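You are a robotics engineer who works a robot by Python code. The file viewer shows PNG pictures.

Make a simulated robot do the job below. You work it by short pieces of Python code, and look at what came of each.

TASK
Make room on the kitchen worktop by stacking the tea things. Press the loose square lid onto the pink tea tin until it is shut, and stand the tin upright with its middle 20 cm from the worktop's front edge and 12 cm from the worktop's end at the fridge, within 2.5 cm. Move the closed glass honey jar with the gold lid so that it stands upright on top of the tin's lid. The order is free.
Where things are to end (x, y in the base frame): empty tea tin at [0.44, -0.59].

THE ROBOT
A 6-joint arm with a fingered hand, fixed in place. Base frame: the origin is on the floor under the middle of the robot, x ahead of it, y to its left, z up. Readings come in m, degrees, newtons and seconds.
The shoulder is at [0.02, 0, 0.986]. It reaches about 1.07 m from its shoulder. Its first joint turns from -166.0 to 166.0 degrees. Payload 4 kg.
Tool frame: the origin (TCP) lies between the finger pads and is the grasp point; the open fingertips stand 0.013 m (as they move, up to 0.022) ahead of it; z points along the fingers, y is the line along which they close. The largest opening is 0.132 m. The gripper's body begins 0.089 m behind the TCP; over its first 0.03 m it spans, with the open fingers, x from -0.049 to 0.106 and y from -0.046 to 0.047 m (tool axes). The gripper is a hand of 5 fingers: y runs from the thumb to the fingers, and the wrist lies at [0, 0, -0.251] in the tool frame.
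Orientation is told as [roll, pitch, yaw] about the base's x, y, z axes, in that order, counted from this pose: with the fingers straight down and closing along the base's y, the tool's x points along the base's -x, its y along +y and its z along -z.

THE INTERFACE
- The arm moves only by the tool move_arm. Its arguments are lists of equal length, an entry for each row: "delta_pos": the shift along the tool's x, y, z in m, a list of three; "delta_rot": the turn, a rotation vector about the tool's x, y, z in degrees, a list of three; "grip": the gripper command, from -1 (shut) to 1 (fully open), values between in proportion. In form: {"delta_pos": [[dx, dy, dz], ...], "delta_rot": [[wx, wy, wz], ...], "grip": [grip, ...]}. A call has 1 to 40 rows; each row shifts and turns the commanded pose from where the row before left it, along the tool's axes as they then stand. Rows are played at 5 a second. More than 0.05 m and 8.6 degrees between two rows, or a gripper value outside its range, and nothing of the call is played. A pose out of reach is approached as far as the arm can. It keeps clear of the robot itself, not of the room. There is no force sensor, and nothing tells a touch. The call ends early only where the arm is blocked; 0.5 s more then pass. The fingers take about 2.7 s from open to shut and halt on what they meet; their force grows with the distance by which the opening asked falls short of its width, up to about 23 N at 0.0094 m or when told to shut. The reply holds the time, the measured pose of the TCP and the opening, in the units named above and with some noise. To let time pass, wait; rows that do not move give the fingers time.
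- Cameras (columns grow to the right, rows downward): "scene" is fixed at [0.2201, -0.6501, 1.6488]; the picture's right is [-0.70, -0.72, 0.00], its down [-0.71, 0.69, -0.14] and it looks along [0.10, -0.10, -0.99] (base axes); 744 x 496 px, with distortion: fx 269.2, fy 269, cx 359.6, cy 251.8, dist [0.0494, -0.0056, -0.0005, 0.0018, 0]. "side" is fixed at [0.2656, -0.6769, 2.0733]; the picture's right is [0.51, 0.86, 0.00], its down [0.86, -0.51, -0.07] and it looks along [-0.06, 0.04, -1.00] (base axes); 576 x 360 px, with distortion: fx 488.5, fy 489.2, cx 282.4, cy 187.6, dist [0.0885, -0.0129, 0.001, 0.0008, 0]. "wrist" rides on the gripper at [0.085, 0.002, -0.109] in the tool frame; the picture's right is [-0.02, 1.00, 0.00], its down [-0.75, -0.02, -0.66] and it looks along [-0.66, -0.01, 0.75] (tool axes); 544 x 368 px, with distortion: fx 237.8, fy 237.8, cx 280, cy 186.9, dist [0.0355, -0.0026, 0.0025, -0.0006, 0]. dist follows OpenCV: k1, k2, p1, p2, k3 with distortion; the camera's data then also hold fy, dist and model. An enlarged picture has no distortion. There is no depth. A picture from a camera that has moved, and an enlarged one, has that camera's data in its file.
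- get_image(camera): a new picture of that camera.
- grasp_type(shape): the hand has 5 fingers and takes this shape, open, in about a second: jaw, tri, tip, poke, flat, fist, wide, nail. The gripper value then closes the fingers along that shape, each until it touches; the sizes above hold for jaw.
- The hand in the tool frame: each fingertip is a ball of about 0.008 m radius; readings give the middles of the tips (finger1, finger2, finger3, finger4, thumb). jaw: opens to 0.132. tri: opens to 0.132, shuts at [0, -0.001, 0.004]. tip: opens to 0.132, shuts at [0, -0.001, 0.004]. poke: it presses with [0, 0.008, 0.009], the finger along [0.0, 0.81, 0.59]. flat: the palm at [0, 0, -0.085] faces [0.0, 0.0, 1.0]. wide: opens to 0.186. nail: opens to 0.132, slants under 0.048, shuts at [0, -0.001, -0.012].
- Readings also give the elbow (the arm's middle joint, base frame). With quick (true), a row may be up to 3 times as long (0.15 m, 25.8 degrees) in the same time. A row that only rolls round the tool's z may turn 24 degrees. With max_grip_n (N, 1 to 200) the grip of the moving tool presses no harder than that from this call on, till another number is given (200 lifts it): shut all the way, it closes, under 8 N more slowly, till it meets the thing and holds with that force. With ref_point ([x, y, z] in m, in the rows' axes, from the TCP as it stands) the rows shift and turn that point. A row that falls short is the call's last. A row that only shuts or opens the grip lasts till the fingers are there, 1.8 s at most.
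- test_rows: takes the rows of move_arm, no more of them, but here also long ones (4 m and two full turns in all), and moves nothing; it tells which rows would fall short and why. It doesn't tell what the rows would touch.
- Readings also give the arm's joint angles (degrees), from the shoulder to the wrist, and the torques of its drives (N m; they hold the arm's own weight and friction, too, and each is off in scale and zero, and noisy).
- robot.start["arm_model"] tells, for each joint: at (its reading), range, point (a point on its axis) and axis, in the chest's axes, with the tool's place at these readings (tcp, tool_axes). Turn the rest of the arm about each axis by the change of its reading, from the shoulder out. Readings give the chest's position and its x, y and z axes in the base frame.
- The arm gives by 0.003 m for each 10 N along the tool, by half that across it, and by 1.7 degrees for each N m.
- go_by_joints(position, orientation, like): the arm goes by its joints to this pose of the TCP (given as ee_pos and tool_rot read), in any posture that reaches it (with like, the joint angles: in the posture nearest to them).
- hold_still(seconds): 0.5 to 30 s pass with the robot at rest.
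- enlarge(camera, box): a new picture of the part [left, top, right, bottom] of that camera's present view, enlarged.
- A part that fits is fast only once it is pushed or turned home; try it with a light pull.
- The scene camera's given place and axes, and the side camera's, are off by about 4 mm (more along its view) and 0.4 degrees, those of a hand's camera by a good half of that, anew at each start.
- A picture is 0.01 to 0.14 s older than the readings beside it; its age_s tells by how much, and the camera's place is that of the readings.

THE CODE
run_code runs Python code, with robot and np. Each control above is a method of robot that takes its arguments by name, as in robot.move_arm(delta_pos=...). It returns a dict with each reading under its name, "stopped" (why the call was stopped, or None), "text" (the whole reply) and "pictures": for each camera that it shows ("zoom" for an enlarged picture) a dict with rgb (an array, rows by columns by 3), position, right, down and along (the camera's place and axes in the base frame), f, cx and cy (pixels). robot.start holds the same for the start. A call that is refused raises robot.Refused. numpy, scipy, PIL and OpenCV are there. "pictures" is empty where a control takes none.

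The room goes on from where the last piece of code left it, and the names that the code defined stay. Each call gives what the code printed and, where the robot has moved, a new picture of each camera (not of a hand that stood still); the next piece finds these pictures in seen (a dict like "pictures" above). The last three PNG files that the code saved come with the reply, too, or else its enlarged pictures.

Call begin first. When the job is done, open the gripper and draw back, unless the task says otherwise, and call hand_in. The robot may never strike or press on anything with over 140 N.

Request:
begin()

```text
The code runs in /workdir/runs/start0.
t: 0.0
ee_pos: [0.353, -0.2534, 1.1818]
tool_rot: [0.0, 0.0, 0.0]
finger_gap: 0.132
shape: jaw
fingertips: [[0.0349, 0.0746, 0.0046], [0.0124, 0.0742, 0.0043], [-0.0122, 0.0744, 0.005], [-0.035, 0.0736, 0.0044], [0.0, -0.0761, 0.0026]]
joint angles: [37.3, 2.4, 0.0, 94.8, 0.0, 82.8, -127.3]
joint torques: [0.59, -14.86, 0.24, -11.68, -0.03, 0.11, -0.03]
elbow: [0.0674, -0.0356, 1.4372]
chest position: [-0.0002, -0.0002, 0.9865]
chest axes: [[1.0, 0.0, 0.0], [0.0, 1.0, 0.0], [0.0, 0.0, 1.0]]
at 0 s; pictures: scene, wrist, side
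```

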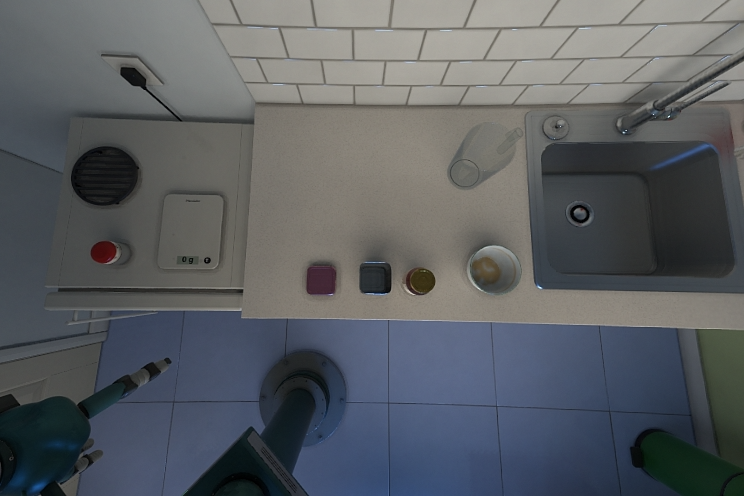

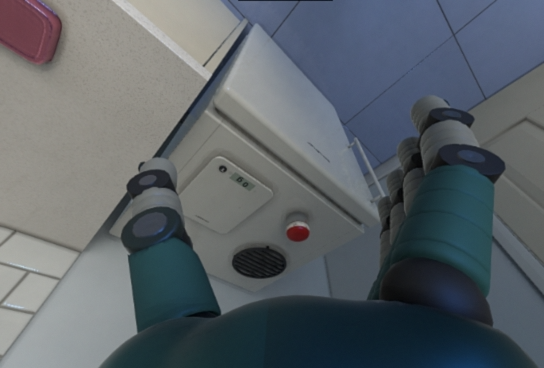

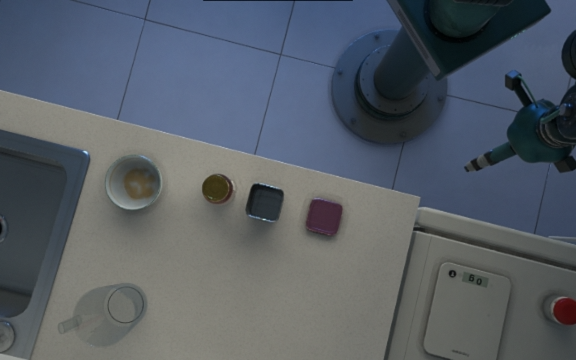

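```python
print({k:(v if k!='pictures' else None) for k,v in robot.start.items()})
for c,p in robot.start['pictures'].items():
    print(c,{k:v for k,v in p.items() if k!='rgb'})
from PIL import Image
r=robot.enlarge(camera='scene',box=[290,230,450,330]); z1=r['pictures']['zoom']
print({k:v for k,v in z1.items() if k!='rgb'}, z1['rgb'].shape)
r=robot.enlarge(camera='side',box=[190,150,360,260]); z2=r['pictures']['zoom']
print({k:v for k,v in z2.items() if k!='rgb'}, z2['rgb'].shape)
```

```text
{'stopped': None, 'text': 't: 0.0\nee_pos: [0.353, -0.2534, 1.1818]\ntool_rot: [0.0, 0.0, 0.0]\nfinger_gap: 0.132\nshape: jaw\nfingertips: [[0.0349, 0.0746, 0.0046], [0.0124, 0.0742, 0.0043], [-0.0122, 0.0744, 0.005], [-0.035, 0.0736, 0.0044], [0.0, -0.0761, 0.0026]]\njoint angles: [37.3, 2.4, 0.0, 94.8, 0.0, 82.8, -127.3]\njoint torques: [0.59, -14.86, 0.24, -11.68, -0.03, 0.11, -0.03]\nelbow: [0.0674, -0.0356, 1.4372]\nchest position: [-0.0002, -0.0002, 0.9865]\nchest axes: [[1.0, 0.0, 0.0], [0.0, 1.0, 0.0], [0.0, 0.0, 1.0]]', 't': 0.0, 'ee_pos': [0.353, -0.2534, 1.1818], 'tool_rot': [0.0, 0.0, 0.0], 'finger_gap': 0.132, 'shape': 'jaw', 'fingertips': [[0.0349, 0.0746, 0.0046], [0.0124, 0.0742, 0.0043], [-0.0122, 0.0744, 0.005], [-0.035, 0.0736, 0.0044], [0.0, -0.0761, 0.0026]], 'joint angles': [37.3, 2.4, 0.0, 94.8, 0.0, 82.8, -127.3], 'joint torques': [0.59, -14.86, 0.24, -11.68, -0.03, 0.11, -0.03], 'elbow': [0.0674, -0.0356, 1.4372], 'chest position': [-0.0002, -0.0002, 0.9865], 'chest axes': [[1.0, 0.0, 0.0], [0.0, 1.0, 0.0], [0.0, 0.0, 1.0]], 'pictures': None, 'arm_model': {'at': [37.32, 2.43, 0.0, 94.76, 0.0, 82.81, -127.32], 'range': [[-164.0, 164.0], [-84.0, 118.0], [0.0, 0.0], [2.0, 147.0], [-84.0, 84.0], [-115.0, 115.0], [-172.0, 172.0]], 'point': [[0.02, 0.0, -0.1761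], [0.02, 0.0, 0.0], [0.0246, -0.0035, 0.1363], [0.0674, -0.0361, 0.4526], [0.287, -0.2035, 0.4584], [0.3533, -0.2541, 0.4479], [0.3533, -0.2541, 0.3779]], 'axis': [[0.0, 0.0, -1.0], [0.6063, 0.7953, 0.0], [0.0, 0.0, 0.0], [0.6063, 0.7953, 0.0], [-0.0995, 0.0759, -0.9921], [0.6063, 0.7952, 0.0], [0.0, 0.0, -1.0]], 'slides': [False, False, False, False, False, False, False], 'tcp': [0.3533, -0.2541, 0.1966], 'tool_axes': [[-1.0, 0.0, 0.0], [0.0, 1.0, 0.0], [0.0, 0.0, -1.0]]}}
scene {'position': array([ 0.2201, -0.6501,  1.6488]), 'right': array([-0.6976, -0.7165,  0.    ]), 'down': array([-0.7096,  0.691 , -0.1376]), 'along': array([ 0.0986, -0.096 , -0.9905]), 'f': 269.2, 'cx': 359.6, 'cy': 251.8, 'fy': 269.0, 'dist': array([ 0.0494, -0.0056, -0.0005,  0.0018,  0.    ]), 'model': 'radial', 'age_s': 0.126}
wrist {'position': array([ 0.2677, -0.2518,  1.2905]), 'right': array([2.010e-02, 9.998e-01, 3.000e-04]), 'down': array([ 0.7526, -0.0153,  0.6583]), 'along': array([ 0.6581, -0.013 , -0.7528]), 'f': 237.8, 'cx': 280.0, 'cy': 186.9, 'fy': 237.8, 'dist': array([ 0.0355, -0.0026,  0.0025, -0.0006,  0.    ]), 'model': 'radial', 'age_s': 0.112}
side {'position': array([ 0.2656, -0.6769,  2.0733]), 'right': array([0.5118, 0.8591, 0.    ]), 'down': array([ 0.8567, -0.5103, -0.0745]), 'along': array([-0.064 ,  0.0381, -0.9972]), 'f': 488.5, 'cx': 282.4, 'cy': 187.6, 'fy': 489.2, 'dist': array([ 0.0885, -0.0129,  0.001 ,  0.0008,  0.    ]), 'model': 'radial', 'age_s': 0.121}
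{'position': array([ 0.2201, -0.6501,  1.6488]), 'right': array([-0.6976, -0.7165,  0.    ]), 'down': array([-0.7096,  0.691 , -0.1376]), 'along': array([ 0.0986, -0.096 , -0.9905]), 'f': 1258.6, 'cx': 324.5, 'cy': 118.9, 'age_s': 0.126} (500, 744, 3)
{'position': array([ 0.2656, -0.6769,  2.0733]), 'right': array([0.5118, 0.8591, 0.    ]), 'down': array([ 0.8567, -0.5103, -0.0745]), 'along': array([-0.064 ,  0.0381, -0.9972]), 'f': 1595.8, 'cx': 312.1, 'cy': 122.6, 'age_s': 0.121} (358, 576, 3)
at 0 s; pictures: 002_zoom.png, 003_zoom.png
```

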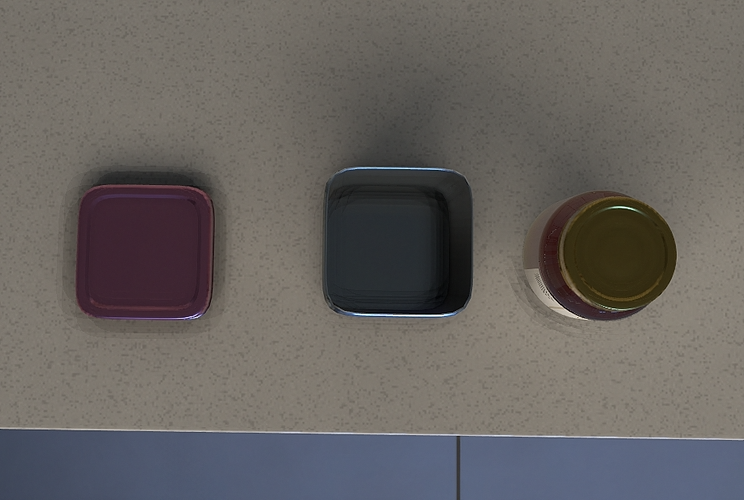

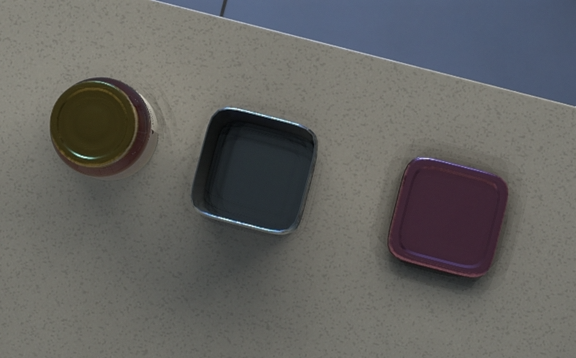

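```python
import cv2
from scipy.spatial.transform import Rotation as Rot
def ray(p,u,v):
    fy=p.get('fy',p['f'])
    if 'dist' in p and p['dist'] is not None:
        K=np.array([[p['f'],0,p['cx']],[0,fy,p['cy']],[0,0,1]])
        x,y=cv2.undistortPoints(np.array([[[u,v]]],float),K,np.array(p['dist'],float))[0,0]
    else:
        x=(u-p['cx'])/p['f'];y=(v-p['cy'])/fy
    d=np.array(p['along'])+x*np.array(p['right'])+y*np.array(p['down'])
    return np.array(p['position'],float),d/np.linalg.norm(d)
def onz(p,u,v,z):
    o,d=ray(p,u,v); return o+d*(z-o[2])/d[2]
def proj(p,X):
    X=np.atleast_2d(X)-np.array(p['position'])
    c=np.stack([X@p['right'],X@p['down'],X@p['along']],1)
    fy=p.get('fy',p['f'])
    K=np.array([[p['f'],0,p['cx']],[0,fy,p['cy']],[0,0,1]])
    d=np.array(p['dist'],float) if 'dist' in p else np.zeros(5)
    return cv2.projectPoints(c,np.zeros(3),np.zeros(3),K,d)[0][:,0]
def tri(*obs):
    A=np.zeros((3,3));b=np.zeros(3)
    rs=[ray(*o) for o in obs]
    for o,d in rs:
        M=np.eye(3)-np.outer(d,d);A+=M;b+=M@o
    X=np.linalg.solve(A,b)
    return X,[np.linalg.norm(np.cross(X-o,d)) for o,d in rs]
S0=robot.start['pictures']
print('corner',tri((S0['scene'],241.5,318),(S0['side'],420,196)))
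print('lid',tri((z1,145,251),(z2,448,216)))
print('tin',tri((z1,398,241),(z2,255,171)))
print('jar',tri((z1,619,253),(z2,94,122)))
print('scale btn',tri((S0['scene'],207,261),(S0['side'],452,274)))
print('sink corner',tri((S0['scene'],536,287),(S0['side'],87,153)))
za=robot.enlarge(camera='scene',box=[210,260,330,340])['pictures']['zoom']
zb=robot.enlarge(camera='side',box=[370,165,470,230])['pictures']['zoom']
zc=robot.enlarge(camera='wrist',box=[0,0,272,184])['pictures']['zoom']
```

```text
corner (array([ 0.37770979, -0.37260664,  0.92464375]), [np.float64(0.007260733665560977), np.float64(0.007260733665560991)])
lid (array([ 0.29640285, -0.59687951,  1.03007682]), [np.float64(0.004746748414181779), np.float64(0.0047467484141815635)])
tin (array([ 0.21469335, -0.68415217,  1.16751479]), [np.float64(0.00017698453632493963), np.float64(0.0001769845363249351)])
jar (array([ 0.13839863, -0.75464728,  1.09534297]), [np.float64(0.00444600750913789), np.float64(0.004446007509137926)])
scale btn (array([ 0.57053676, -0.39734306,  0.89623893]), [np.float64(0.00431354855211477), np.float64(0.00431354855211489)])
sink corner (array([-0.11453747, -0.99511585,  0.89623474]), [np.float64(0.00738149289846659), np.float64(0.007381492898466406)])
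at 0 s; pictures: 004_zoom.png, 005_zoom.png, 006_zoom.png
```

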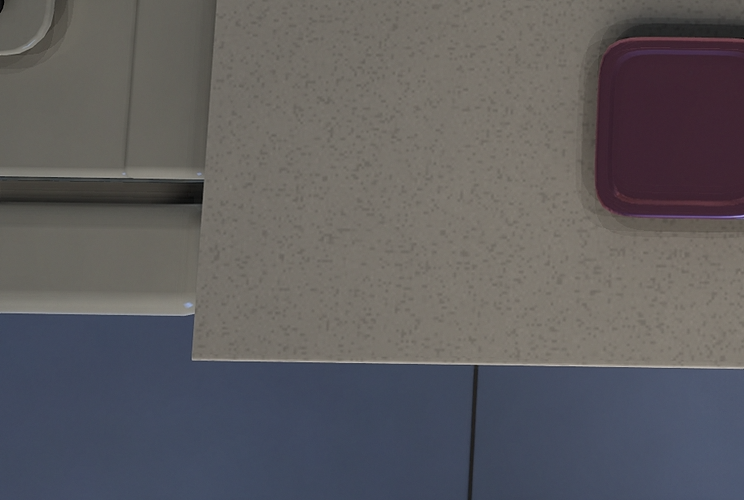

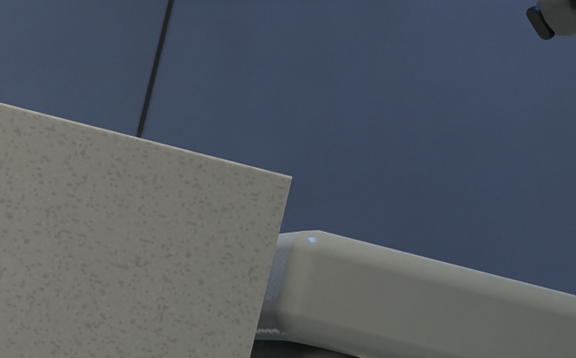

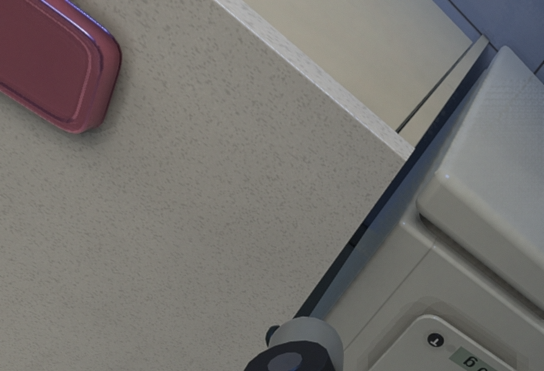

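```python
print(tri((za,192,359.5),(zb,292,177),(zc,406,160)))
print(tri((za,192,359.5),(zc,406,160)))
print(tri((zb,292,177),(zc,406,160)))
for z in (0.88,0.9,0.92):
  print(z)
  for nm,p,u,v in [('corner',za,192,359.5),('corner',zb,292,177),('corner',zc,406,160),('edge',S0['scene'],743,329),('edge',S0['side'],0,91),('edgeW',zc,212,0),('back',S0['scene'],255,104),('lid',z1,145,251),('lid',z2,448,216)]:
    print(nm,onz(p,u,v,z).round(4))
```

```text
(array([ 0.38349777, -0.36581511,  0.90392434]), [np.float64(0.006201166020175476), np.float64(0.0067254569339762985), np.float64(0.0013673394434364542)])
(array([ 0.3883696 , -0.36766438,  0.89569812]), [np.float64(0.0010607096454095136), np.float64(0.0010607096454095634)])
(array([ 0.3795447 , -0.36331274,  0.91309785]), [np.float64(0.0025098245739431247), np.float64(0.0025098245739432804)])
0.88
corner [ 0.393  -0.3616  0.88  ]
corner [ 0.3804 -0.3554  0.88  ]
corner [ 0.392  -0.3723  0.88  ]
edge [-0.5378 -1.2918  0.88  ]
edge [-0.3617 -1.0981  0.88  ]
edgeW [ 0.2878 -0.4794  0.88  ]
back [ 0.847  -0.8134  0.88  ]
lid [ 0.3147 -0.5899  0.88  ]
lid [ 0.301  -0.5799  0.88  ]
0.9
corner [ 0.3885 -0.3691  0.9   ]
corner [ 0.3784 -0.3608  0.9   ]
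corner [ 0.386  -0.3664  0.9   ]
edge [-0.5181 -1.2751  0.9   ]
edge [-0.3511 -1.091   0.9   ]
edgeW [ 0.2868 -0.4684  0.9   ]
back [ 0.8307 -0.8091  0.9   ]
lid [ 0.3122 -0.5915  0.9   ]
lid [ 0.3004 -0.5815  0.9   ]
0.92
corner [ 0.384  -0.3766  0.92  ]
corner [ 0.3765 -0.3661  0.92  ]
corner [ 0.3799 -0.3606  0.92  ]
edge [-0.4984 -1.2584  0.92  ]
edge [-0.3406 -1.084   0.92  ]
edgeW [ 0.2858 -0.4573  0.92  ]
back [ 0.8143 -0.8049  0.92  ]
lid [ 0.3097 -0.593   0.92  ]
lid [ 0.2998 -0.5832  0.92  ]
at 0 s; pictures: none, as the robot has not moved
```

```python
R0=np.diag([-1.,1,-1])
def RPY(r,p,y): return Rot.from_euler('xyz',[r,p,y],degrees=True).as_matrix()@R0
def toRPY(R): return Rot.from_matrix(R@R0.T).as_euler('xyz',degrees=True)
class St: pass
st=St(); st.p=np.array(robot.start['ee_pos'],float); st.R=RPY(*robot.start['tool_rot']); st.g=1.0; st.last=robot.start
st.p=np.array([0.3533,-0.2541,1.1825])
def rows(p,R,g,step=0.04,astep=7.,p0=None,Rs=None):
    p0=st.p if p0 is None else p0; Rs=st.R if Rs is None else Rs
    rv=Rot.from_matrix(Rs.T@R).as_rotvec()
    n=int(max(1,np.ceil(np.linalg.norm(p-p0)/step-1e-9),np.ceil(np.degrees(np.linalg.norm(rv))/astep-1e-9)))
    dp=[];dr=[];Rc=Rs.copy()
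    for i in range(n):
        dp.append((Rc.T@((p-p0)/n)).tolist()); dr.append(np.degrees(rv/n).tolist())
        Rc=Rc@Rot.from_rotvec(rv/n).as_matrix()
    return dp,dr,[float(g)]*n
def show(r):
    print('t',r['t'],'pos',r['ee_pos'],'rot',r['tool_rot'],'gap',r['finger_gap'],'stop',r['stopped'],'| cmd',st.p.round(4),toRPY(st.R).round(1))
    print('   q',r['joint angles'],'tau',r['joint torques'])
def goto(p=None,R=None,g=None,step=0.04,astep=7.,quiet=False,**kw):
    p=st.p.copy() if p is None else np.array(p,float); R=st.R if R is None else R; g=st.g if g is None else g
    dp,dr,gg=rows(p,R,g,step,astep)
    for i in range(0,len(dp),40):
        r=robot.move_arm(delta_pos=dp[i:i+40],delta_rot=dr[i:i+40],grip=gg[i:i+40],**kw)
        st.last=r
        if r['stopped']:
            print('STOPPED',r['text']); st.p=np.array(r['ee_pos']);st.R=RPY(*r['tool_rot']);st.g=g
            return r
    st.p=p;st.R=R;st.g=g
    if not quiet: show(r)
    return r
def test(p,R):
    dp,dr,gg=rows(np.array(p,float),R,st.g)
    return robot.test_rows(delta_pos=dp,delta_rot=dr,grip=gg)['text']
print(test([0.38,-0.51,1.18],RPY(0,0,-135)))
```

```text
every row is in reach
fingertips at the last pose, as now bent (base frame): [[0.457, -0.537, 1.175], [0.441, -0.554, 1.175], [0.424, -0.571, 1.175], [0.407, -0.587, 1.175], [0.326, -0.456, 1.177]]
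at 0 s; pictures: scene, wrist, side
```

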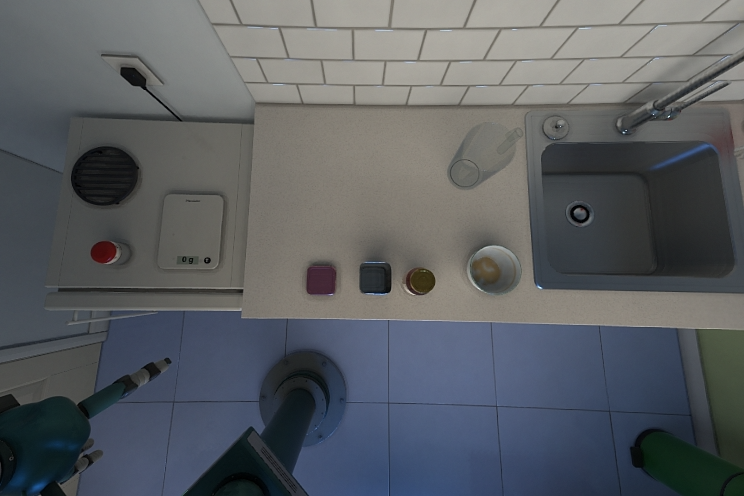

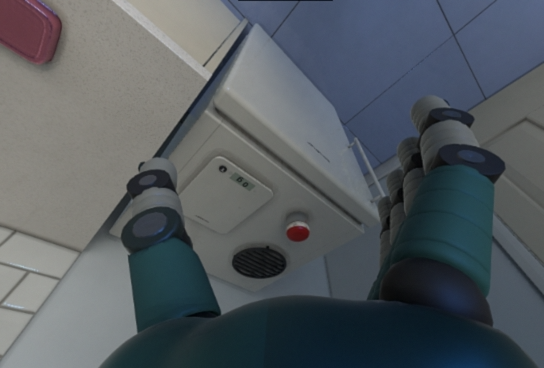

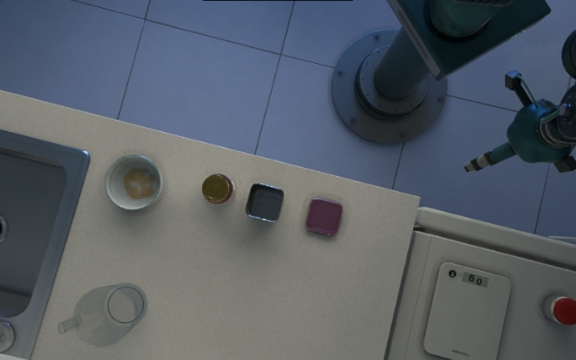

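```python
goto([0.38,-0.51,1.18],RPY(0,0,-135))
goto([0.35,-0.54,1.10])
```

```text
t 4.5 pos [0.3803, -0.5099, 1.1801] rot [-0.2, 0.0, -135.1] gap 0.132 stop None | cmd [ 0.38 -0.51  1.18] [   0.    0. -135.]
   q [54.9, 32.0, 0.0, 51.2, -0.4, 97.0, -9.6] tau [0.98, -31.04, 0.46, -11.23, 0.09, 0.01, -0.08]
t 5.6 pos [0.348, -0.5394, 1.1016] rot [-0.2, 0.0, -135.0] gap 0.132 stop None | cmd [ 0.35 -0.54  1.1 ] [   0.    0. -135.]
   q [58.6, 31.5, 0.0, 64.9, 0.3, 83.9, -14.0] tau [0.2, -31.73, 0.38, -11.49, 0.01, -0.08, -0.05]
at 6 s; pictures: scene, wrist, side
```

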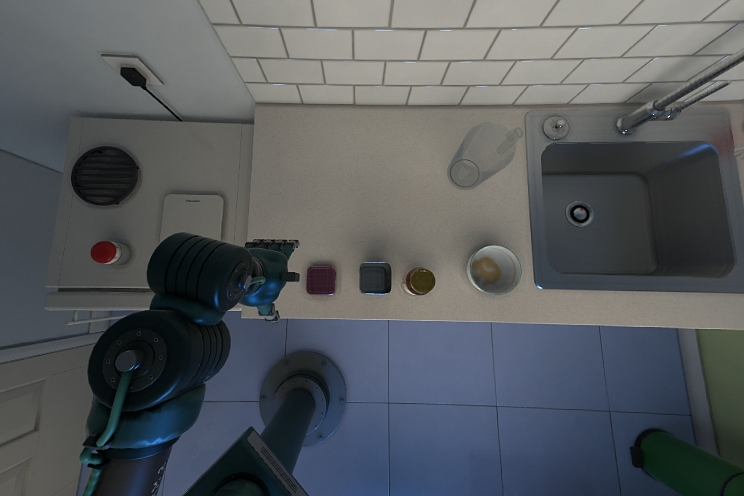

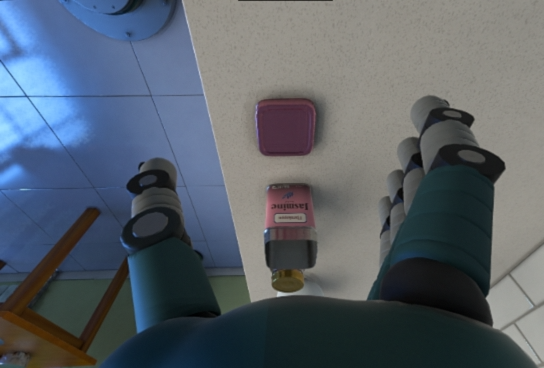

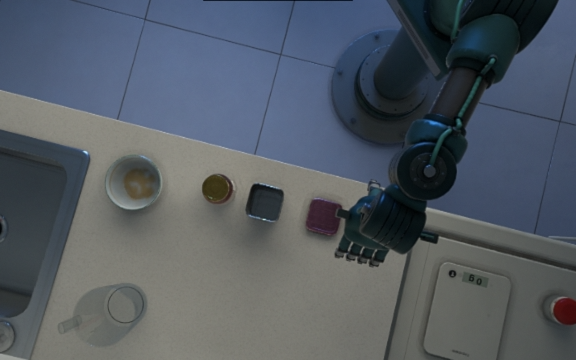

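```python
def zoom(cam,box,name=None,flip=False):
    z=robot.enlarge(camera=cam,box=[int(b) for b in box])['pictures']['zoom']
    return z
robot.hold_still(seconds=0.5)
W1=robot.get_image(camera='wrist')['pictures']['wrist']
w1a=zoom('wrist',[226,85,346,166]); w1b=zoom('wrist',[200,175,380,297])
print({k:v for k,v in w1a.items() if k!='rgb'})
```

```text
{'position': array([ 0.4086, -0.4809,  1.2107]), 'right': array([ 0.6951, -0.7189, -0.0034]), 'down': array([-0.5392, -0.5245,  0.659 ]), 'along': array([-0.4755, -0.4562, -0.7522]), 'f': 1080.7, 'cx': 244.7, 'cy': 463.8, 'age_s': 0.106}
at 6 s; pictures: scene, wrist, side, 014_zoom.png, 015_zoom.png
```

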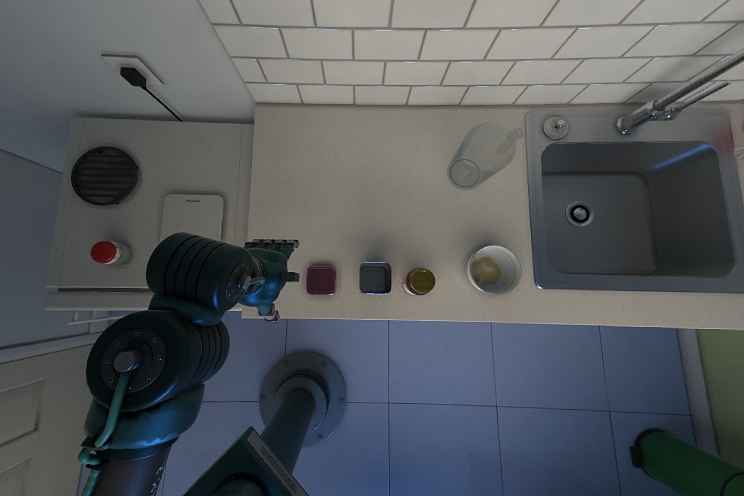

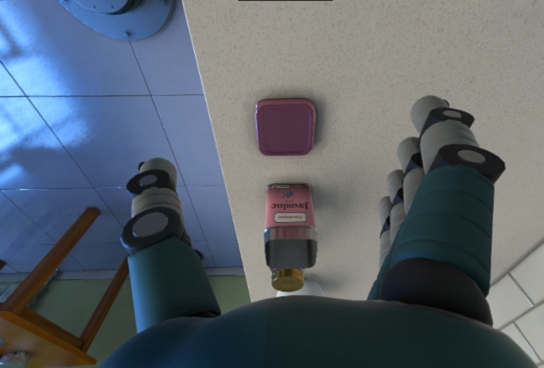

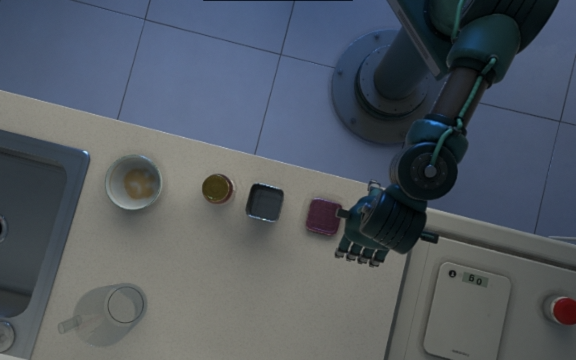

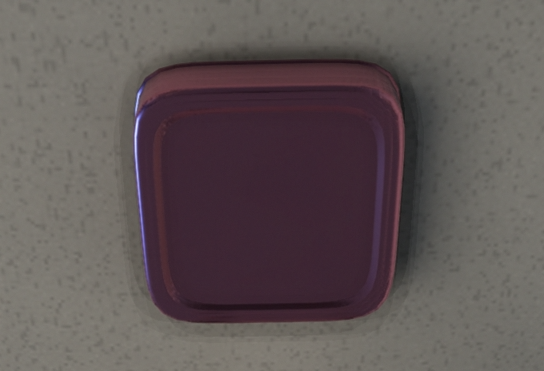

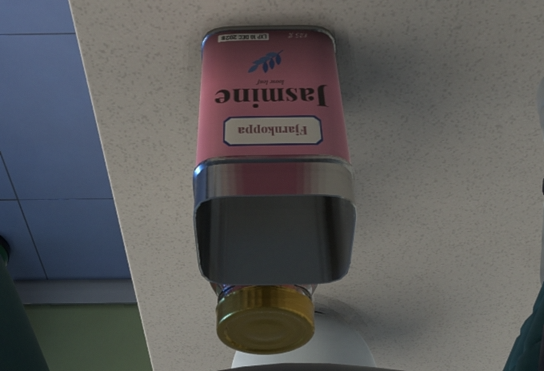

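```python
E=np.array([-1,-1,0])/np.sqrt(2); N=np.array([1,-1,0])/np.sqrt(2); Z=np.array([0,0,1.])
def ab(X): X=np.array(X); return np.stack([X@E,X@N,X[...,2]],-1)
def xyz(a,b,z): return a*E+b*N+z*Z
np.set_printoptions(precision=4,suppress=True,linewidth=150)
print('tcp',ab(st.p))
for nm,p,u,v,z in [('lid near bottom',w1a,268,60,0.9),('lid far top',w1a,268,322,0.918),('lidL',w1a,137,160,0.915),('lidR',w1a,403,160,0.915),('tin near bottom',w1b,268,26,0.9),('tinbl',w1b,202,42,0.9),('tinbr',w1b,335,42,0.9)]:
    print(nm,ab(onz(p,u,v,z)))
for nm,o in [('tin near rim',((w1b,275,195),(z1,324,241))),('tin far rim',((w1b,275,284),(z1,473,241))),('jar top',((w1b,265,330),(z1,619,253))),('lid',((w1a,270,205),(z1,145,251)))]:
    X,e=tri(*o);print(nm,ab(X),e)
def zoom_at(cam,X,half,P=None):
    P=P or robot.get_image(camera=cam)['pictures'][cam]
    u,v=proj(P,X)[0]; H,W=P['rgb'].shape[:2]
    hv=half*H/W
    u=np.clip(u,half,W-half);v=np.clip(v,hv,H-hv)
    return zoom(cam,[u-half,v-hv,u+half,v+hv])
goto(xyz(0.30,0.635,1.10)); robot.hold_still(seconds=0.5)
W2=robot.get_image(camera='wrist')['pictures']['wrist']
w2a=zoom_at('wrist',xyz(0.325,0.635,0.98),100,W2)
w2b=zoom_at('wrist',xyz(0.44,0.635,0.98),70,W2)
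```

```text
tcp [0.1344 0.6293 1.1   ]
lid near bottom [0.1688 0.6326 0.9   ]
lid far top [0.2467 0.6322 0.918 ]
lidL [0.1918 0.5941 0.915 ]
lidR [0.1929 0.6718 0.915 ]
tin near bottom [0.3142 0.6383 0.9   ]
tinbl [0.3258 0.6004 0.9   ]
tinbr [0.3268 0.6768 0.9   ]
tin near rim [0.3035 0.6397 1.0239] [np.float64(0.0014900753691064114), np.float64(0.0014900753691064678)]
tin far rim [0.3773 0.6407 1.0226] [np.float64(0.0014928439789366431), np.float64(0.0014928439789367047)]
jar top [0.4529 0.6363 1.0079] [np.float64(0.0014230406340312422), np.float64(0.001423040634031251)]
lid [0.2011 0.6355 0.926 ] [np.float64(0.0026784972510475145), np.float64(0.0026784972510473823)]
t 7.5 pos [0.2363, -0.6588, 1.0978] rot [-0.2, 0.1, -135.0] gap 0.132 stop None | cmd [ 0.2369 -0.6611  1.1   ] [   0.    0. -135.]
   q [71.9, 43.3, 0.0, 43.3, -0.4, 93.6, -26.6] tau [0.96, -37.0, 0.29, -11.19, 0.17, 0.07, -0.11]
at 8 s; pictures: scene, wrist, side, 020_zoom.png, 021_zoom.png
```

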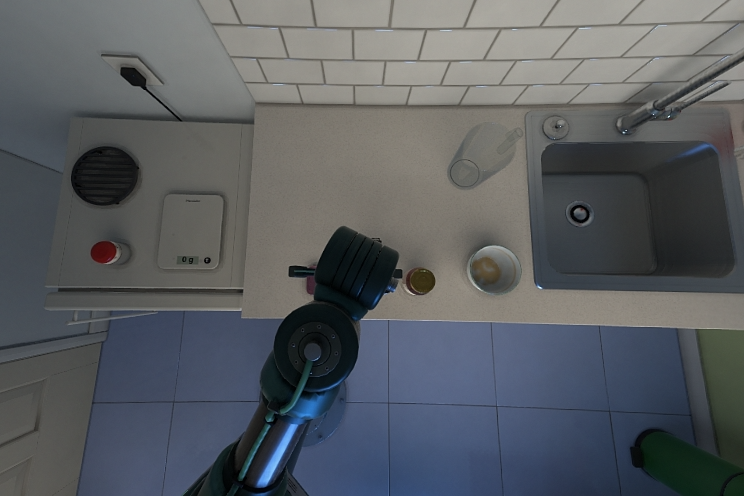

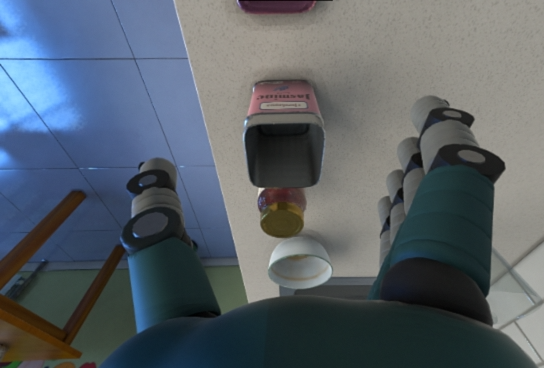

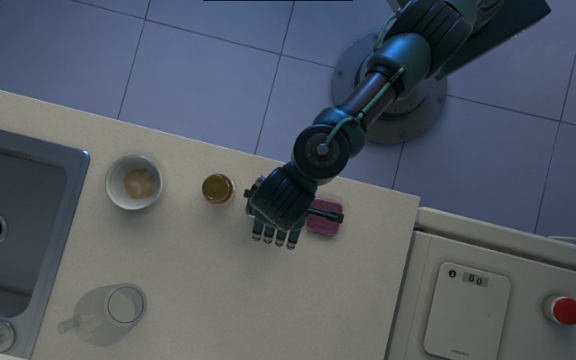

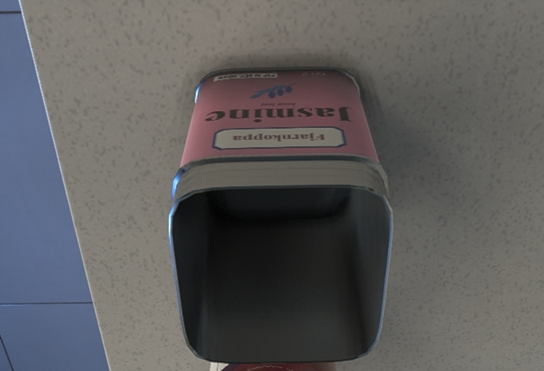

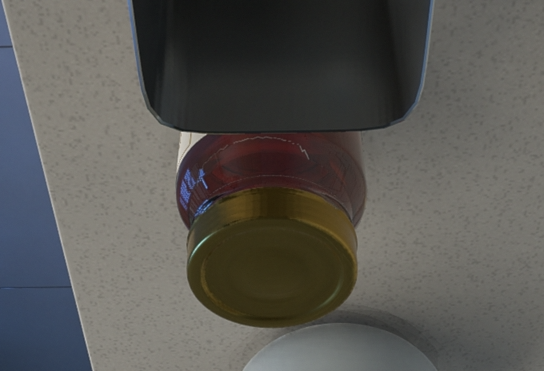

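```python
for nm,o in [('tin near bottom',((w1b,268,26),(w2a,277,68))),('tin near rim',((w1b,275,195),(w2a,280,186))),('tin far rim',((w1b,275,284),(w2a,278,363))),('bead',((w1b,273,157),(w2a,280,156))),('label',((w1b,273,131),(w2a,280,138))),('jar top',((w1b,265,330),(w2b,272,272)))]:
    X,e=tri(*o);print(nm,ab(X),np.array(e))
def ortho(p,a0,a1,b0,b1,z,res=0.0005):
    A,B=np.meshgrid(np.arange(a0,a1,res),np.arange(b1,b0,-res))
    X=A[...,None]*E+B[...,None]*N+z*Z
    uv=proj(p,X.reshape(-1,3)).reshape(A.shape+(2,)).astype(np.float32)
    return cv2.remap(np.ascontiguousarray(p['rgb']),uv[...,0],uv[...,1],cv2.INTER_CUBIC)
def hp(im):
    g=cv2.cvtColor(im,cv2.COLOR_RGB2GRAY).astype(np.float32)
    return cv2.GaussianBlur(g,(0,0),1.5)-cv2.GaussianBlur(g,(0,0),8)
for z in np.arange(0.89,0.93,0.002):
    i1=hp(ortho(w1b,0.31,0.37,0.70,0.76,z));i2=hp(ortho(w2a,0.31,0.37,0.70,0.76,z))
    m=cv2.matchTemplate(i1,i2[20:-20,20:-20],cv2.TM_CCOEFF_NORMED)
    k=np.unravel_index(m.argmax(),m.shape)
    print(round(z,3),m.max().round(2),np.array(k)-20)
```

```text
tin near bottom [0.3035 0.6375 0.9127] [0.0004 0.0004]
tin near rim [0.3041 0.6377 1.0234] [0.0005 0.0005]
tin far rim [0.3756 0.6376 1.0236] [0.0016 0.0016]
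bead [0.3035 0.6377 1.0032] [0.0002 0.0002]
label [0.3038 0.638  0.9875] [0.0004 0.0004]
jar top [0.4481 0.6344 1.0104] [0.0005 0.0005]
0.89 0.37 [-3 20]
0.892 0.78 [-3 20]
0.894 0.83 [-3 19]
0.896 0.82 [-3 17]
0.898 0.82 [-3 14]
0.9 0.82 [-3 12]
0.902 0.82 [-3 10]
0.904 0.83 [-2  8]
0.906 0.83 [-2  6]
0.908 0.82 [-2  4]
0.91 0.82 [-2  1]
0.912 0.82 [-2 -1]
0.914 0.79 [-2 -3]
0.916 0.75 [-2 -5]
0.918 0.69 [-2 -7]
0.92 0.62 [-2 -9]
0.922 0.54 [ -2 -11]
0.924 0.47 [ -1 -14]
0.926 0.39 [ -1 -16]
0.928 0.31 [ -1 -18]
0.93 0.26 [ -1 -20]
at 8 s; pictures: none, as the robot has not moved
```

```python
goto(xyz(0.203,0.633,1.10),quiet=True)
for g in (0.6,0.4,0.17):
    r=goto(g=g,quiet=True); print(g,r['finger_gap'],r['fingertips'])
goto(xyz(0.203,0.633,1.02),g=0.6); robot.hold_still(seconds=0.5)
W3=robot.get_image(camera='wrist')['pictures']['wrist']
w3a=zoom_at('wrist',xyz(0.203,0.633,0.925),85,W3)
```

```text
0.6 0.1062 [[0.0346, 0.0602, 0.0052], [0.0118, 0.0602, 0.0061], [-0.0122, 0.0595, 0.0065], [-0.0348, 0.0604, 0.0068], [0.0, -0.0617, 0.0037]]
0.4 0.0927 [[0.0355, 0.0541, 0.0045], [0.0117, 0.0543, 0.0051], [-0.012, 0.054, 0.0054], [-0.035, 0.0537, 0.0057], [-0.0006, -0.0552, 0.0037]]
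0.17 0.0778 [[0.0349, 0.0466, 0.0049], [0.0116, 0.0459, 0.0054], [-0.0118, 0.0456, 0.005], [-0.0359, 0.0464, 0.0043], [-0.0001, -0.0507, 0.0031]]
t 14.9 pos [0.3046, -0.5902, 1.0202] rot [-0.2, 0.0, -135.0] gap 0.1022 stop None | cmd [ 0.3041 -0.5911  1.02  ] [   0.    0. -135.]
   q [64.1, 36.2, 0.0, 69.6, 0.3, 74.4, -19.6] tau [0.38, -33.82, -0.01, -11.32, -0.08, -0.1, -0.03]
at 15 s; pictures: scene, wrist, side, 030_zoom.png
```

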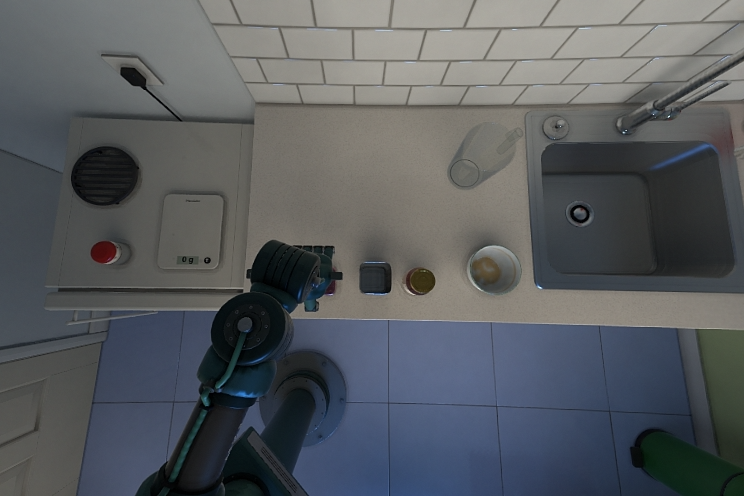

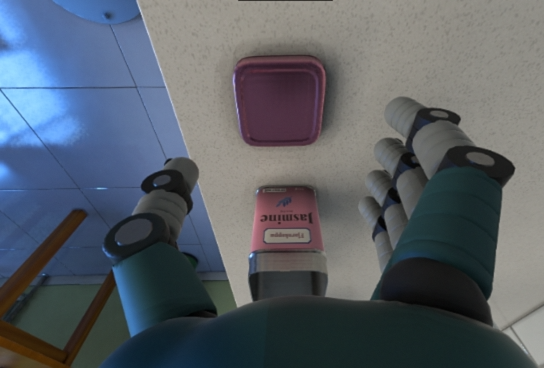

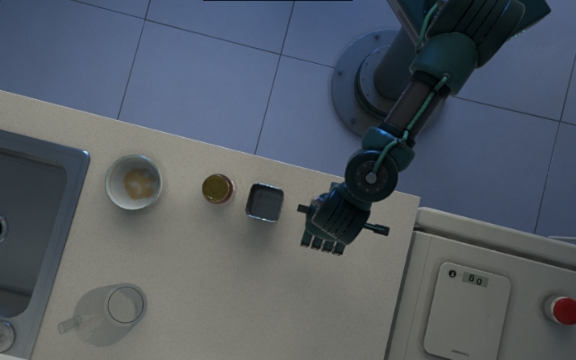

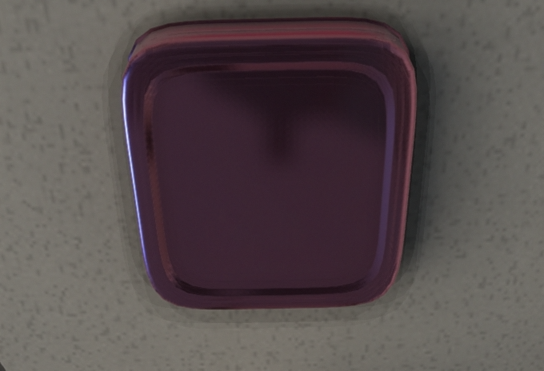

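```python
from scipy.optimize import least_squares
from scipy.spatial import ConvexHull
def rsq(a,b,z,w,r,th,n=10):
    pts=[]
    for k,(sx,sy) in enumerate([(1,1),(-1,1),(-1,-1),(1,-1)]):
        for t in np.linspace(0,np.pi/2,n)+k*np.pi/2:
            pts.append([sx*(w/2-r)+r*np.cos(t),sy*(w/2-r)+r*np.sin(t)])
    pts=np.array(pts);c,s=np.cos(np.radians(th)),np.sin(np.radians(th))
    pts=pts@np.array([[c,s],[-s,c]])
    return (pts[:,0:1]+a)*E+(pts[:,1:2]+b)*N+z*Z
def lidmask(p):
    im=cv2.GaussianBlur(p['rgb'].astype(np.float32),(0,0),1.0)
    m=((im[...,0]+im[...,2]-2*im[...,1])/(im.sum(-1)+1)>0.10).astype(np.uint8)
    n,l,s,c=cv2.connectedComponentsWithStats(m)
    k=1+s[1:,4].argmax()
    cs,_=cv2.findContours((l==k).astype(np.uint8),cv2.RETR_EXTERNAL,cv2.CHAIN_APPROX_NONE)
    h=cv2.convexHull(max(cs,key=len))
    mm=np.zeros_like(m);cv2.fillPoly(mm,[h],1)
    cs,_=cv2.findContours(mm,cv2.RETR_EXTERNAL,cv2.CHAIN_APPROX_NONE)
    return cs[0][::8,0].astype(float)
def hulld(uv,pts):
    eq=ConvexHull(uv).equations
    return (pts@eq[:,:2].T+eq[:,2]).max(1)
views=[w1a,w3a]; cs=[lidmask(v) for v in views]
def lidpts(x,z0=0.912): return np.vstack([rsq(x[0],x[1],z0,x[3],x[4],x[5]),rsq(x[0],x[1],x[2]-0.0015,x[3],x[4],x[5]),rsq(x[0],x[1],x[2],x[3]-0.003,x[4]-0.0015,x[5])])
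def res(x): return np.concatenate([hulld(proj(v,lidpts(x)),c) for v,c in zip(views,cs)])
f=least_squares(res,[0.203,0.633,0.93,0.077,0.014,0],x_scale=[.001]*5+[1],loss='soft_l1');print(f.x,np.std(f.fun))
lid=f.x
def draw(p,curves,name,pts=None,sc=1.5):
    im=cv2.resize(np.ascontiguousarray(p['rgb']),None,fx=sc,fy=sc,interpolation=cv2.INTER_CUBIC)
    im=(255*(im/255.)**0.7).astype(np.uint8)
    for c in curves:
        uv=(proj(p,c)+0.5)*sc-0.5
        cv2.polylines(im,[np.round(uv*16).astype(np.int32)],True,(0,255,0),1,cv2.LINE_AA,4)
    if pts is not None:
        for q in pts: cv2.circle(im,tuple(np.round(q*sc).astype(int)),1,(255,255,0),-1)
    Image.fromarray(im).save(name)
draw(w3a,[rsq(lid[0],lid[1],z,lid[3],lid[4],lid[5]) for z in (0.912,lid[2])],'o1.png',cs[1])
tp=[(w2a,[(230,187),(280,186),(330,186),(169,230),(173,280),(179,330),(392,230),(388,280),(382,330),(240,363),(320,363),(177,201),(384,198),(190,355),(370,352)]),(w1b,[(240,196),(310,195),(195,220),(198,255),(356,220),(352,255),(240,284),(310,284)])]
def res2(x): return np.concatenate([hulld(proj(v,rsq(*x)),np.array(c,float)) for v,c in tp])
f=least_squares(res2,[0.34,0.638,1.0235,0.072,0.012,0],x_scale=[.001]*5+[1],loss='soft_l1');print(f.x,np.std(f.fun));tin=f.x
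draw(w2a,[rsq(*tin),rsq(tin[0],tin[1],0.912,tin[3]+0.002,tin[4],tin[5])],'o2.png')
```

```text
[0.2021 0.6323 0.9292 0.0755 0.0147 0.176 ] 0.9472254727658551
[ 0.3404  0.6374  1.0233  0.0722  0.0141 -0.4305] 1.6487309980585785
at 15 s; pictures: o1.png, o2.png
```

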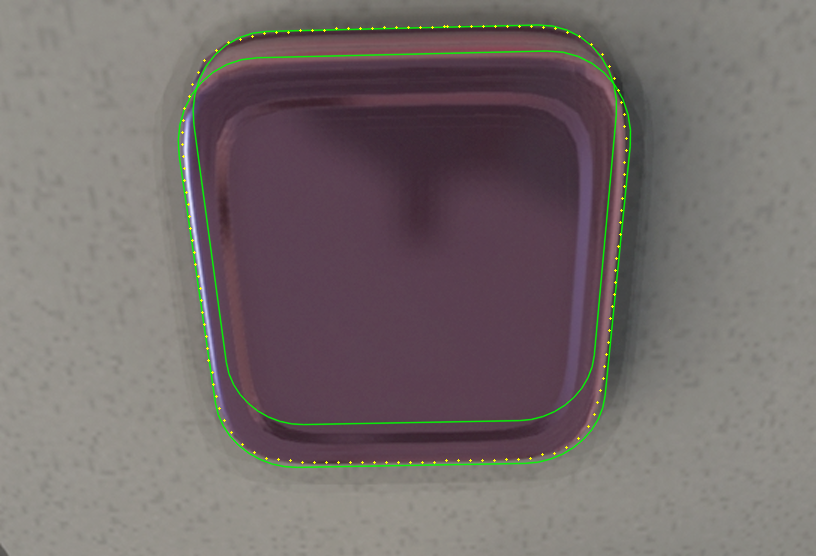

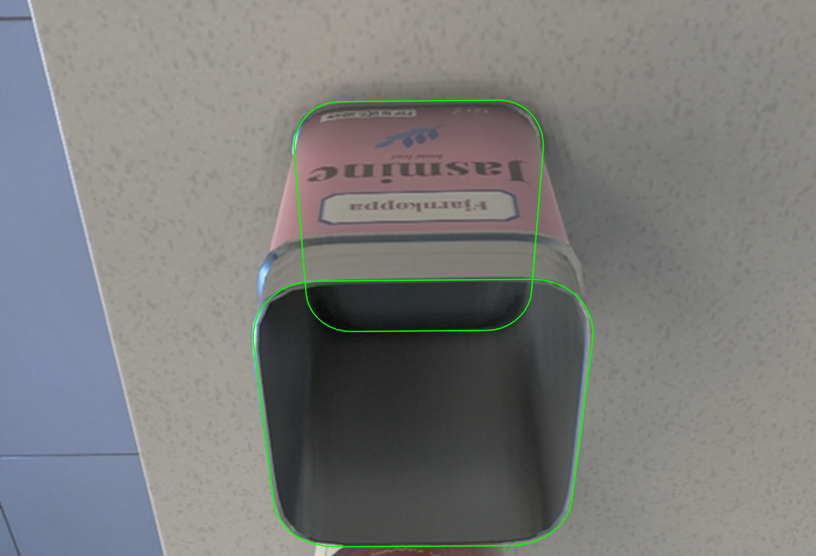

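```python
goto(xyz(0.2021,0.6333,0.96),RPY(0,0,-134.8),g=0.55,step=0.02)
goto(xyz(0.2021,0.6333,0.9275),step=0.008); r=robot.hold_still(seconds=0.5); show(r); print(ab(r['ee_pos']),r['fingertips'])
W4=robot.get_image(camera='wrist')['pictures']['wrist']
w4a=zoom('wrist',[110,60,450,290])
```

```text
t 16.7 pos [0.3056, -0.5886, 0.9592] rot [-0.2, 0.0, -135.0] gap 0.101 stop None | cmd [ 0.3049 -0.5907  0.96  ] [   0.     0.  -134.8]
   q [64.1, 38.1, 0.0, 75.9, 0.2, 66.2, -19.4] tau [0.44, -33.88, 0.27, -11.69, -0.02, 0.01, -0.01]
t 18.1 pos [0.3049, -0.5891, 0.926] rot [-0.2, 0.0, -135.0] gap 0.1008 stop None | cmd [ 0.3049 -0.5907  0.9275] [   0.     0.  -134.8]
   q [64.1, 39.6, 0.0, 78.4, 0.2, 62.2, -19.4] tau [0.36, -34.51, 0.4, -10.48, -0.01, -0.13, -0.03]
t 18.6 pos [0.305, -0.5892, 0.9264] rot [-0.2, 0.0, -135.0] gap 0.1008 stop None | cmd [ 0.3049 -0.5907  0.9275] [   0.     0.  -134.8]
   q [64.1, 39.6, 0.0, 78.4, 0.2, 62.1, -19.4] tau [0.42, -34.6, 0.26, -10.91, 0.0, 0.03, -0.02]
[0.201  0.6323 0.9264] [[0.0343, 0.0589, 0.0055], [0.0118, 0.0592, 0.0047], [-0.0125, 0.0592, 0.0054], [-0.0344, 0.0587, 0.0044], [-0.0002, -0.0618, 0.0026]]
at 19 s; pictures: scene, wrist, side, 036_zoom.png
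```

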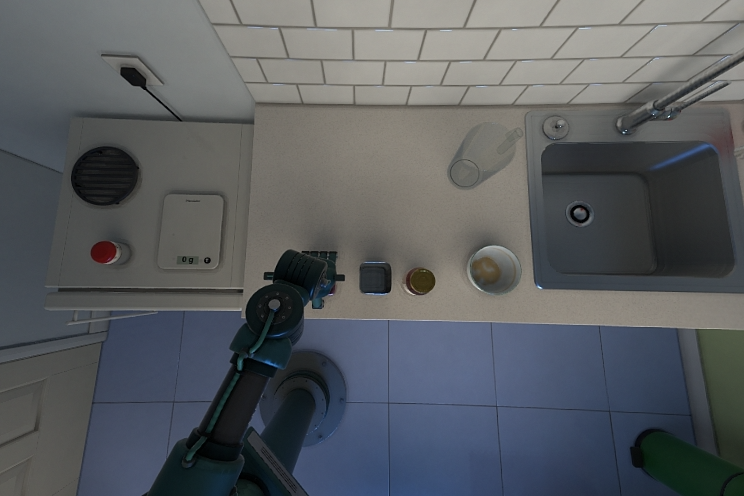

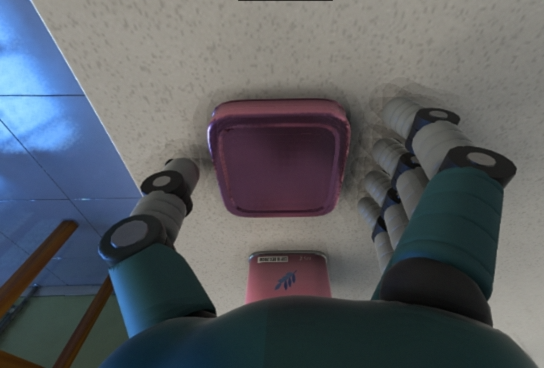

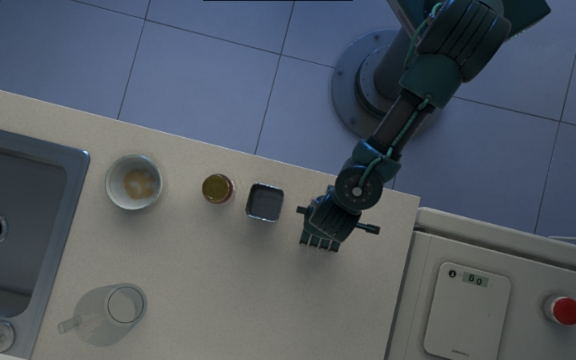

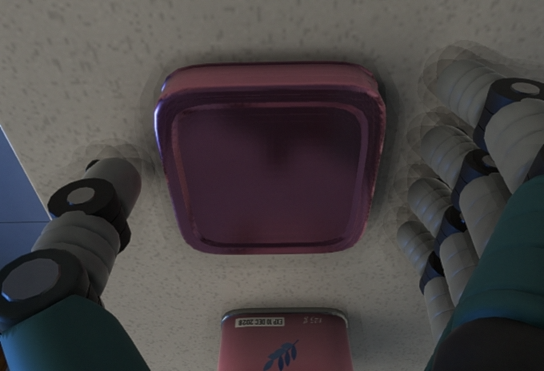

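```python
draw(w4a,[rsq(lid[0],lid[1],z,lid[3],lid[4],lid[5]) for z in (0.912,lid[2])],'o1.png')
goto(g=0.3,max_grip_n=12)
r=goto(g=-1,max_grip_n=12); r=robot.hold_still(seconds=1.0); show(r); print(r['fingertips'])
w5a=zoom('wrist',[110,60,450,290])
draw(w5a,[rsq(lid[0],lid[1],z,lid[3],lid[4],lid[5]) for z in (0.912,lid[2])],'o2.png')
```

```text
t 20.0 pos [0.305, -0.5892, 0.9264] rot [-0.2, 0.0, -135.0] gap 0.0855 stop None | cmd [ 0.3049 -0.5907  0.9275] [   0.     0.  -134.8]
   q [64.1, 39.6, 0.0, 78.4, 0.2, 62.1, -19.4] tau [0.64, -34.31, 0.49, -10.86, -0.06, 0.03, -0.05]
t 21.2 pos [0.3049, -0.5899, 0.9265] rot [-0.2, 0.0, -135.0] gap 0.0749 stop None | cmd [ 0.3049 -0.5907  0.9275] [   0.     0.  -134.8]
   q [64.1, 39.6, 0.0, 78.4, 0.2, 62.2, -19.4] tau [0.19, -33.69, 0.43, -10.4, -0.05, -0.16, -0.01]
t 22.2 pos [0.3049, -0.5899, 0.9264] rot [-0.2, 0.0, -135.0] gap 0.0734 stop None | cmd [ 0.3049 -0.5907  0.9275] [   0.     0.  -134.8]
   q [64.1, 39.6, 0.0, 78.4, 0.2, 62.2, -19.4] tau [0.65, -33.97, 0.48, -10.83, -0.02, 0.04, 0.03]
[[0.0347, 0.0418, 0.0047], [0.0118, 0.0446, 0.0051], [-0.0117, 0.0457, 0.005], [-0.0349, 0.0405, 0.0048], [0.0007, -0.05, 0.0027]]
at 22 s; pictures: scene, wrist, side, o1.png, o2.png
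```

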